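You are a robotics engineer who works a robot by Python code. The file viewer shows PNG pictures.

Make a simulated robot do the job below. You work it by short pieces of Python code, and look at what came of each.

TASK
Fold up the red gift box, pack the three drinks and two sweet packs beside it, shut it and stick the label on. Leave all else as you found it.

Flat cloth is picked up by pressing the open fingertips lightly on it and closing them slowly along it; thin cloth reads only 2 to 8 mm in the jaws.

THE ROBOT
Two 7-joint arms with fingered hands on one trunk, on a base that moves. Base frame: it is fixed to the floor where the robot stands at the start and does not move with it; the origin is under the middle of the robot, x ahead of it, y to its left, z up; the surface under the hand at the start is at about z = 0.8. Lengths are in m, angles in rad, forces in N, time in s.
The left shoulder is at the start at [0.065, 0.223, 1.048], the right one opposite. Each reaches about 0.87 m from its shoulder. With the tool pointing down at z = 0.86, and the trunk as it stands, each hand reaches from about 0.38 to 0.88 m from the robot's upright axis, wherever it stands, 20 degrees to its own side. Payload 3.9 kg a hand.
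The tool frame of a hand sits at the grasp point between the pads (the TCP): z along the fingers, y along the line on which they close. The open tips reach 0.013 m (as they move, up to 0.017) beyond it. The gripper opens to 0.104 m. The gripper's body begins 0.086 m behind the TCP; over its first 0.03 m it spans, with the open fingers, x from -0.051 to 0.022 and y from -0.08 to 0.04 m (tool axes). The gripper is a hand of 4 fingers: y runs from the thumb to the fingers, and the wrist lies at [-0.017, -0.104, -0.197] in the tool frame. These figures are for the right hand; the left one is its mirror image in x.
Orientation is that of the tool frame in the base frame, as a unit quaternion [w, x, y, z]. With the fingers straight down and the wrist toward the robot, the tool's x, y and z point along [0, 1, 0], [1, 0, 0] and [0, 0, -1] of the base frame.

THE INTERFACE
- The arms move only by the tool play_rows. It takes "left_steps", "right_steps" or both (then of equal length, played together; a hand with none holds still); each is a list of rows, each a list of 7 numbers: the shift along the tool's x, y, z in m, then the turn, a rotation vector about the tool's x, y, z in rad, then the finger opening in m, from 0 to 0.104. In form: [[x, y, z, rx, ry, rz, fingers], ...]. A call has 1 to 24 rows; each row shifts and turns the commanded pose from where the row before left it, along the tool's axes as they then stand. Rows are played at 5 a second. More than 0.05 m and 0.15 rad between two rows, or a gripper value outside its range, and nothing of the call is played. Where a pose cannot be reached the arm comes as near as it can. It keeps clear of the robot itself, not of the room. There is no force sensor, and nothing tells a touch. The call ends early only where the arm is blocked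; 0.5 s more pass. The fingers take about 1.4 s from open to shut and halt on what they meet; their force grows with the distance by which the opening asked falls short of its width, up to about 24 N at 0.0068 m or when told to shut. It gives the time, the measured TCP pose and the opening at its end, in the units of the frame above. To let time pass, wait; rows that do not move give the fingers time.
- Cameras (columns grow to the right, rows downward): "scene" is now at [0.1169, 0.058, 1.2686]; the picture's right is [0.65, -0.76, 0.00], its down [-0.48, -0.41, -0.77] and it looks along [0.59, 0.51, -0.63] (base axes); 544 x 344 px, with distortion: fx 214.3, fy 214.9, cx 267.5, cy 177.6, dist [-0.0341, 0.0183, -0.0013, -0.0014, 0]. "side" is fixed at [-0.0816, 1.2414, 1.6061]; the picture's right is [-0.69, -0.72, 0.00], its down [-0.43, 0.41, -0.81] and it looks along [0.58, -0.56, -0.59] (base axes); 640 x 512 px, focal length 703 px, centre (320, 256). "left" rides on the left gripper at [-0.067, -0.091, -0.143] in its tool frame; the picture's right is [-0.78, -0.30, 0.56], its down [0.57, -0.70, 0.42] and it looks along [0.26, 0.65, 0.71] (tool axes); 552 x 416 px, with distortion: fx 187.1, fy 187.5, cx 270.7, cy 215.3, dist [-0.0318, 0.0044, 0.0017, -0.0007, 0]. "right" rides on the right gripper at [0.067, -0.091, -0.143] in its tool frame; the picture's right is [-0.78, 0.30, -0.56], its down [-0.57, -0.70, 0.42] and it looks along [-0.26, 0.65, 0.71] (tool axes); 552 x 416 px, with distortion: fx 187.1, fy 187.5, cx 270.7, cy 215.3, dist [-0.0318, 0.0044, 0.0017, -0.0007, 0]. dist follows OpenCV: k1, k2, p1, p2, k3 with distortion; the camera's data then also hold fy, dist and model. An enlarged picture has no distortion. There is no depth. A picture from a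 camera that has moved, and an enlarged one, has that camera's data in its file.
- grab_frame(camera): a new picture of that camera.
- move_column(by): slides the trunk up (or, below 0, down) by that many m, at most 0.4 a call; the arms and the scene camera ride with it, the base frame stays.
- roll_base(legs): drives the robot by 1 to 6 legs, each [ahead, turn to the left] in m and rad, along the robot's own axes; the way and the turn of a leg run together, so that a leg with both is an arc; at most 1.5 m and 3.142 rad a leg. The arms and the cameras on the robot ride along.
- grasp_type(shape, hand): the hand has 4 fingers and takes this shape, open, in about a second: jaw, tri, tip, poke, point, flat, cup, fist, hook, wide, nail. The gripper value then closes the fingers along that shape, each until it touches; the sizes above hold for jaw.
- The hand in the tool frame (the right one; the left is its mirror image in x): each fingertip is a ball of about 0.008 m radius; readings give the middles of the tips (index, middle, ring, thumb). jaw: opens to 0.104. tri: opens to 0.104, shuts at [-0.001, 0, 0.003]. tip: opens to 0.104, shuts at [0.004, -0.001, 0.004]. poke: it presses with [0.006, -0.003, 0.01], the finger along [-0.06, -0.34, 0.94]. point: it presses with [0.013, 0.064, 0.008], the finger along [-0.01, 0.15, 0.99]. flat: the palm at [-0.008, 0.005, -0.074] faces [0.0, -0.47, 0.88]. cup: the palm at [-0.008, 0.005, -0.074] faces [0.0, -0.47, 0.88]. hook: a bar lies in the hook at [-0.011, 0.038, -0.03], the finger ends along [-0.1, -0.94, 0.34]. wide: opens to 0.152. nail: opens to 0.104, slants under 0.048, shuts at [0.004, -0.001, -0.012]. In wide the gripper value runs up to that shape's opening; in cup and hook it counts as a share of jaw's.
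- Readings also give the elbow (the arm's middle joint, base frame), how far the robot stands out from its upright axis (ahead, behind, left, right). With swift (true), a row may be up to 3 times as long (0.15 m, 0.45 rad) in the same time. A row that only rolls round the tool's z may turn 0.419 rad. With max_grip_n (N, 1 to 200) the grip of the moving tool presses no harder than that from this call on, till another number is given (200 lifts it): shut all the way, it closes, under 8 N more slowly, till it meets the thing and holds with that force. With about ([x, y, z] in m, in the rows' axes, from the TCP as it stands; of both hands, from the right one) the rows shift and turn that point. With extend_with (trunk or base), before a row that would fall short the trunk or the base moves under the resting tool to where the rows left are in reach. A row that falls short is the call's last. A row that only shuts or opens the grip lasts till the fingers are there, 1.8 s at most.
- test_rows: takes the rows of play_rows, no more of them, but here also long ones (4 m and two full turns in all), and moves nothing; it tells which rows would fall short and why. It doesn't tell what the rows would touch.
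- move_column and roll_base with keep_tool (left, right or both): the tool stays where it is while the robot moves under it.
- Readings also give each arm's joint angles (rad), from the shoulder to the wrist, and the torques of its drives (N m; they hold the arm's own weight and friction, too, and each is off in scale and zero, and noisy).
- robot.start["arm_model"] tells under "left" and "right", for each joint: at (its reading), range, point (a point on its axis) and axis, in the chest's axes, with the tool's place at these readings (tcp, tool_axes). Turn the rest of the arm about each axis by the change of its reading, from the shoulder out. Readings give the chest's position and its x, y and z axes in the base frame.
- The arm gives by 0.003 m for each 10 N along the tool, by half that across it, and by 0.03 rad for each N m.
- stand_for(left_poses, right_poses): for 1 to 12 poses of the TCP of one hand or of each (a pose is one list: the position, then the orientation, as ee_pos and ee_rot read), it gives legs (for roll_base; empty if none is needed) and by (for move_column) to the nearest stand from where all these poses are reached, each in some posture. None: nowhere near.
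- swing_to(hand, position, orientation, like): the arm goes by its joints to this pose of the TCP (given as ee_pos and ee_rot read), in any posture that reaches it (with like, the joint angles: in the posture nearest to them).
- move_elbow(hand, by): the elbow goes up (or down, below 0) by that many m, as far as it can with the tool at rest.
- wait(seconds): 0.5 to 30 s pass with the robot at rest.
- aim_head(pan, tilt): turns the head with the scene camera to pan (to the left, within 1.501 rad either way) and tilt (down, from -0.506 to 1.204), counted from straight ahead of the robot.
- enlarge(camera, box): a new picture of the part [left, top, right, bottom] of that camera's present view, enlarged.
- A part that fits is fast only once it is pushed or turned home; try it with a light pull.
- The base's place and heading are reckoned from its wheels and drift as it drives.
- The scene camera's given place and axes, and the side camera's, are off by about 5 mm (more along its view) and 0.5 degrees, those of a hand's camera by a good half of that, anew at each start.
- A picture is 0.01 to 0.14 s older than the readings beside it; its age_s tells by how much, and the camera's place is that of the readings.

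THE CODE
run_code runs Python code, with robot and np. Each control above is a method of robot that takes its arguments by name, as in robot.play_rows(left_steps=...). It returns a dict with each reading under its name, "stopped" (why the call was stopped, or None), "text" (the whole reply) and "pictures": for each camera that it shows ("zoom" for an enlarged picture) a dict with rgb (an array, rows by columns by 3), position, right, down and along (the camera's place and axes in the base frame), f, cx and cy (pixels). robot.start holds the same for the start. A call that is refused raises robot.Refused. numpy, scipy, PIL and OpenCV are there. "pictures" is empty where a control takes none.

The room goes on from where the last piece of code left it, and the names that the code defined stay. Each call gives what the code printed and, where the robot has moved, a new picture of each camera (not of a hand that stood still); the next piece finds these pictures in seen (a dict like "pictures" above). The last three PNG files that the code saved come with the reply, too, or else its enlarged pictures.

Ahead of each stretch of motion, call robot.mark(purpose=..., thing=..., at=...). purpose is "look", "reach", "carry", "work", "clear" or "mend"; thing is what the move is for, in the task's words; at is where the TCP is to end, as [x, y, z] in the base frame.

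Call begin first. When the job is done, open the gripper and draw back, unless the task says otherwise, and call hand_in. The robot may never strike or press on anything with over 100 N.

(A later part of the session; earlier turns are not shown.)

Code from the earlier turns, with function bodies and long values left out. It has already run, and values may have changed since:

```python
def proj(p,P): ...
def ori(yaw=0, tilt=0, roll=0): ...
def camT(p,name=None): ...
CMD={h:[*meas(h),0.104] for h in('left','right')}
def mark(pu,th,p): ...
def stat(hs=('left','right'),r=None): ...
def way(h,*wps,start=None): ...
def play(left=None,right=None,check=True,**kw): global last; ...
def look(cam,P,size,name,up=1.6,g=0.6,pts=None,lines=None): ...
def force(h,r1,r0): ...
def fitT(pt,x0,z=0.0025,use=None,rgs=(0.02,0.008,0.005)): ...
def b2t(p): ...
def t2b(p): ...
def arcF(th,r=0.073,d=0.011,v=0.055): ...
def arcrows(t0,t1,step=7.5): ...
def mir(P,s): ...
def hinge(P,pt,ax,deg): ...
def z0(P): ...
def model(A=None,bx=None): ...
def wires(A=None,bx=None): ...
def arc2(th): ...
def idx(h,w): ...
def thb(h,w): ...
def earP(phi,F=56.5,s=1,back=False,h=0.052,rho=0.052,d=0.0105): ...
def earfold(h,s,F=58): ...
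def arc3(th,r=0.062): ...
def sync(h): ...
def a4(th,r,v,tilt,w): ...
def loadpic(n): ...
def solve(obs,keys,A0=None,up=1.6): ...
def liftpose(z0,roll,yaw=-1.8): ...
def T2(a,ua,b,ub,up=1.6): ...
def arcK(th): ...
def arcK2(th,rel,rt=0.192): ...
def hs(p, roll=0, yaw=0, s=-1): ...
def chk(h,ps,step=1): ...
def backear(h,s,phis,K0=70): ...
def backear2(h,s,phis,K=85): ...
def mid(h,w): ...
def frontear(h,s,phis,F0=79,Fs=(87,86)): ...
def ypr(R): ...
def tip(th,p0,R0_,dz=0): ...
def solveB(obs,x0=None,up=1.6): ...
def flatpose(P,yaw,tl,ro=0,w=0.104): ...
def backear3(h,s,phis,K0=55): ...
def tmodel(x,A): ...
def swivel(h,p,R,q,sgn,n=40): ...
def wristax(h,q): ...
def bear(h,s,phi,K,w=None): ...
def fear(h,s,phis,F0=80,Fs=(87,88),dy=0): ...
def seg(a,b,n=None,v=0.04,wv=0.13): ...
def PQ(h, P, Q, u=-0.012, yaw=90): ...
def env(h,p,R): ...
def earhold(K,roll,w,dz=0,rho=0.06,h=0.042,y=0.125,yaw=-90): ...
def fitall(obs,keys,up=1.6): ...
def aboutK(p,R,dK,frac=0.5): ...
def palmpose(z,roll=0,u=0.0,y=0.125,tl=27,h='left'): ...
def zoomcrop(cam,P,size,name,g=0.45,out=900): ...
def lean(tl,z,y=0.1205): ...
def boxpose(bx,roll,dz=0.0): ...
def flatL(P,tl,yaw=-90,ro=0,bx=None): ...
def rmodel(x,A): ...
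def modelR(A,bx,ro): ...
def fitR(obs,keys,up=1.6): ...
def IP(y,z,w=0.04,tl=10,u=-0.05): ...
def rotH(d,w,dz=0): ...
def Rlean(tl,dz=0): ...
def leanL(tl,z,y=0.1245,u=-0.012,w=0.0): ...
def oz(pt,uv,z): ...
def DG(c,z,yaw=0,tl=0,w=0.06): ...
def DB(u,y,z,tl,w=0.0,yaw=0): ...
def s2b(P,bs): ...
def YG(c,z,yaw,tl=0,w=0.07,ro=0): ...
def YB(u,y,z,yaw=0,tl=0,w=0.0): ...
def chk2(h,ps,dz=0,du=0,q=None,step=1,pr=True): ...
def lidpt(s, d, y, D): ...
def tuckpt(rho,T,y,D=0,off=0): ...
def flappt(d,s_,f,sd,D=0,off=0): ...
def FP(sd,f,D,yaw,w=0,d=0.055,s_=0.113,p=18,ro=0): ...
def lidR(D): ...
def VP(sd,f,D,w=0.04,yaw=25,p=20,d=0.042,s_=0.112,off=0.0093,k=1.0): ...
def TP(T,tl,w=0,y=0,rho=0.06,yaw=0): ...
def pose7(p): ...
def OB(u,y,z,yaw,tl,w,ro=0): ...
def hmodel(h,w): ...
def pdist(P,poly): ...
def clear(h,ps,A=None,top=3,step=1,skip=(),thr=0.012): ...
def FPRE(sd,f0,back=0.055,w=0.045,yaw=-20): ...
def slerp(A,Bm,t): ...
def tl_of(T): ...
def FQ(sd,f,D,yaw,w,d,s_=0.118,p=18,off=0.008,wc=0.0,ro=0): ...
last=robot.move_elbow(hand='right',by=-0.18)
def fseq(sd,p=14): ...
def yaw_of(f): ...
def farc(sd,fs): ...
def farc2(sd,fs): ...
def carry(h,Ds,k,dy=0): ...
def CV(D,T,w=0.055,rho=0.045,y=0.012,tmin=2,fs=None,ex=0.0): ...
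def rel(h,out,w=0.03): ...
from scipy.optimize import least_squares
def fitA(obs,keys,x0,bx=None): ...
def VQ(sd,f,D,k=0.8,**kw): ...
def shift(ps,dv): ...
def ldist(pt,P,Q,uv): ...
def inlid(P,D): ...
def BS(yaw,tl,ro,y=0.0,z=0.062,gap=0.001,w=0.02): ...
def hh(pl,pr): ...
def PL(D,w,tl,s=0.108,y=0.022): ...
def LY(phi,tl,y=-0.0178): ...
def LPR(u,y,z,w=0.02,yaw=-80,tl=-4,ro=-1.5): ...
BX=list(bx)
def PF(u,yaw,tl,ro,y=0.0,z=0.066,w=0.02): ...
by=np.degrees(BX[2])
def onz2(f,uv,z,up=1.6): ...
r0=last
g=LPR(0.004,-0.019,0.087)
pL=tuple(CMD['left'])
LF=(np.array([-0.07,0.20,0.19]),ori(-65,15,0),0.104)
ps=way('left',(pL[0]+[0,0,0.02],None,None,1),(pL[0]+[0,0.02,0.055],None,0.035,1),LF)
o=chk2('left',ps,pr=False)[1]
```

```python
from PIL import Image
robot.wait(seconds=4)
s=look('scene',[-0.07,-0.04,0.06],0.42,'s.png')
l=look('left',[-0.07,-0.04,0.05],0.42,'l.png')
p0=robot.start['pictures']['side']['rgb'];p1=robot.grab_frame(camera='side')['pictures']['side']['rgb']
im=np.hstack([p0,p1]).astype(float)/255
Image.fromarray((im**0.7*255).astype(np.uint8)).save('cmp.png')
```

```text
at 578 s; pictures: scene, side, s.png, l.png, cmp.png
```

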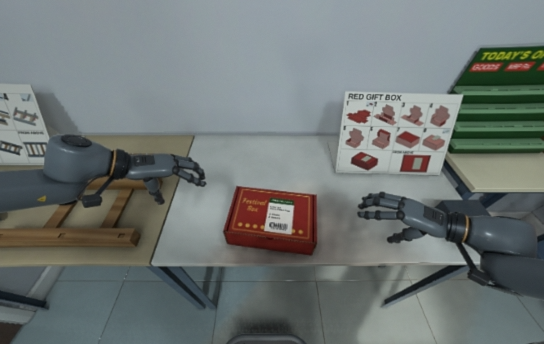

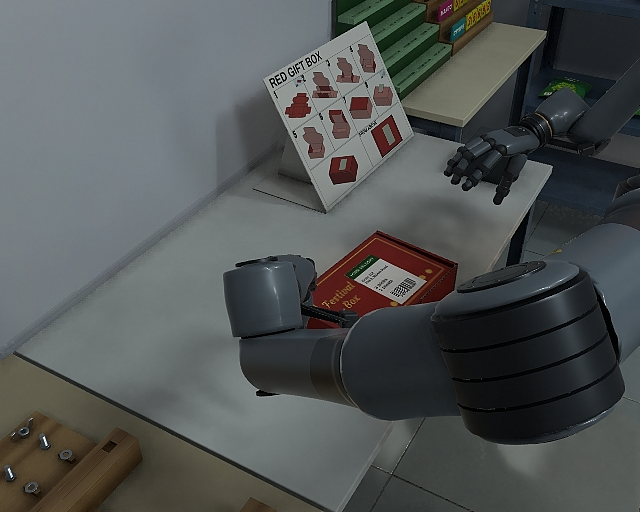

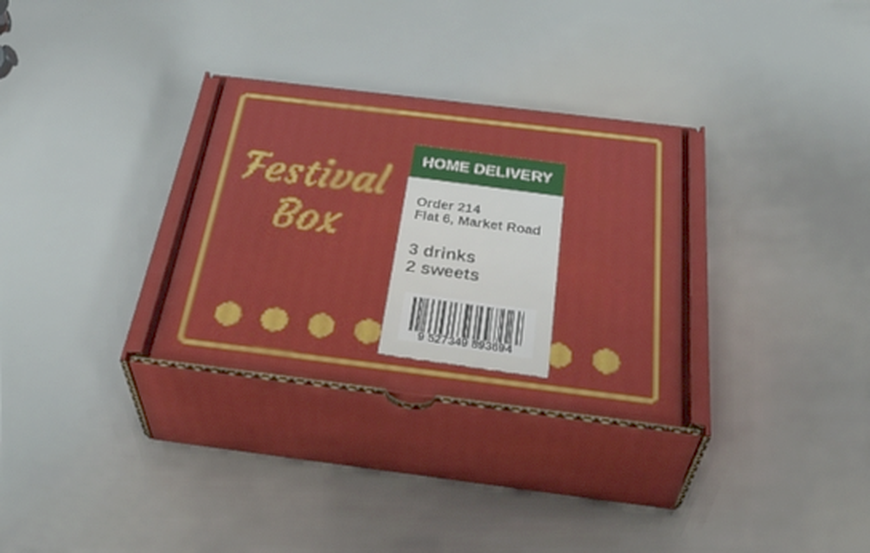

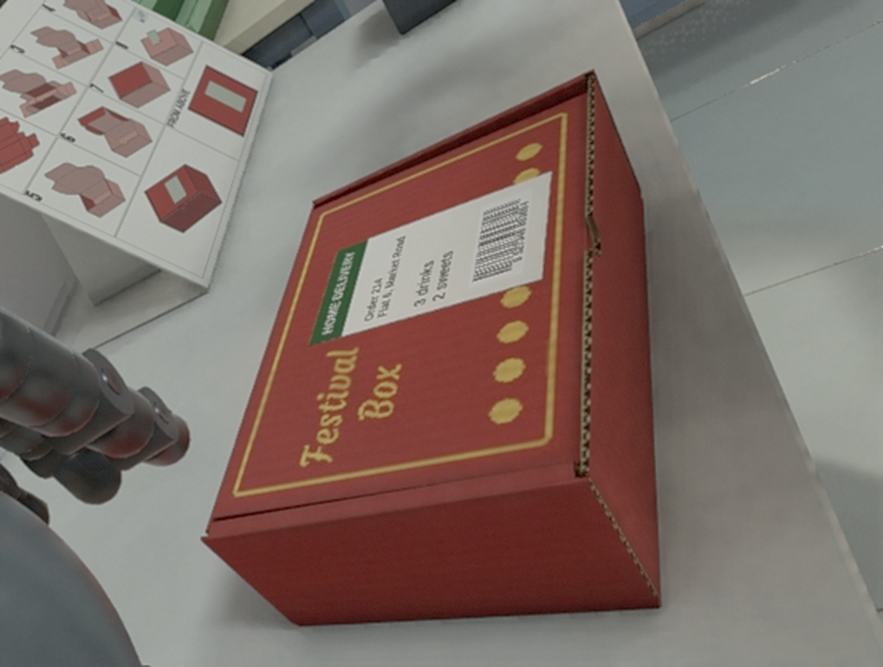

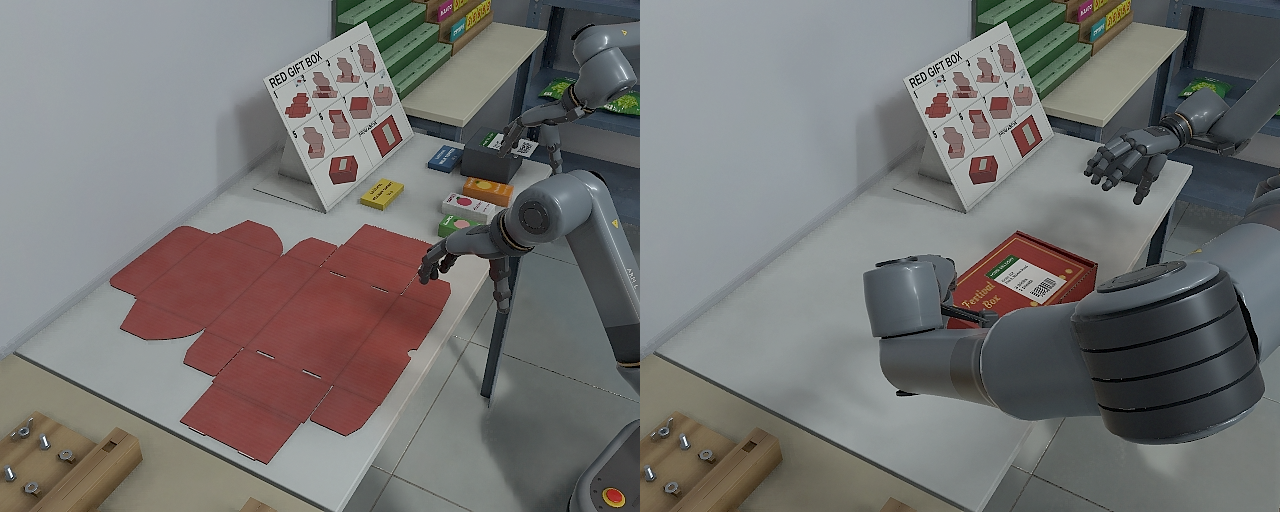

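```python
f=camT(robot.grab_frame(camera='side')['pictures']['side'])
def gz(uv,z=0.002):
    return least_squares(lambda x:proj(f,[x[0],x[1],z])[0]-np.array(uv),[0,0]).x
a1,a2,b1=gz((266,354.5)),gz((312,374)),gz((338,274))
m=(a1+a2)/2; d=(a1-a2)/np.linalg.norm(a1-a2); n=np.array([d[1],-d[0]])
c=m+n*((b1-m)@n)/2
print(a1,a2,b1,'start centre',c,'yaw',np.degrees(np.arctan2(d[1],d[0])),'now',BX,by,'moved',np.linalg.norm(c-np.array(BX[:2])))
```

```text
[0.0419 0.1203] [-0.0443  0.1208] [ 0.0431 -0.1237] start centre [-0.0019 -0.0015] yaw -0.3186432375251144 now [np.float64(-0.07), np.float64(-0.0396), np.float64(-0.1397)] -8.0042203979776 moved 0.07806496598832838
at 580 s; pictures: none, as the robot has not moved
```

Request:
hand_in()

```text
Handed in.
```

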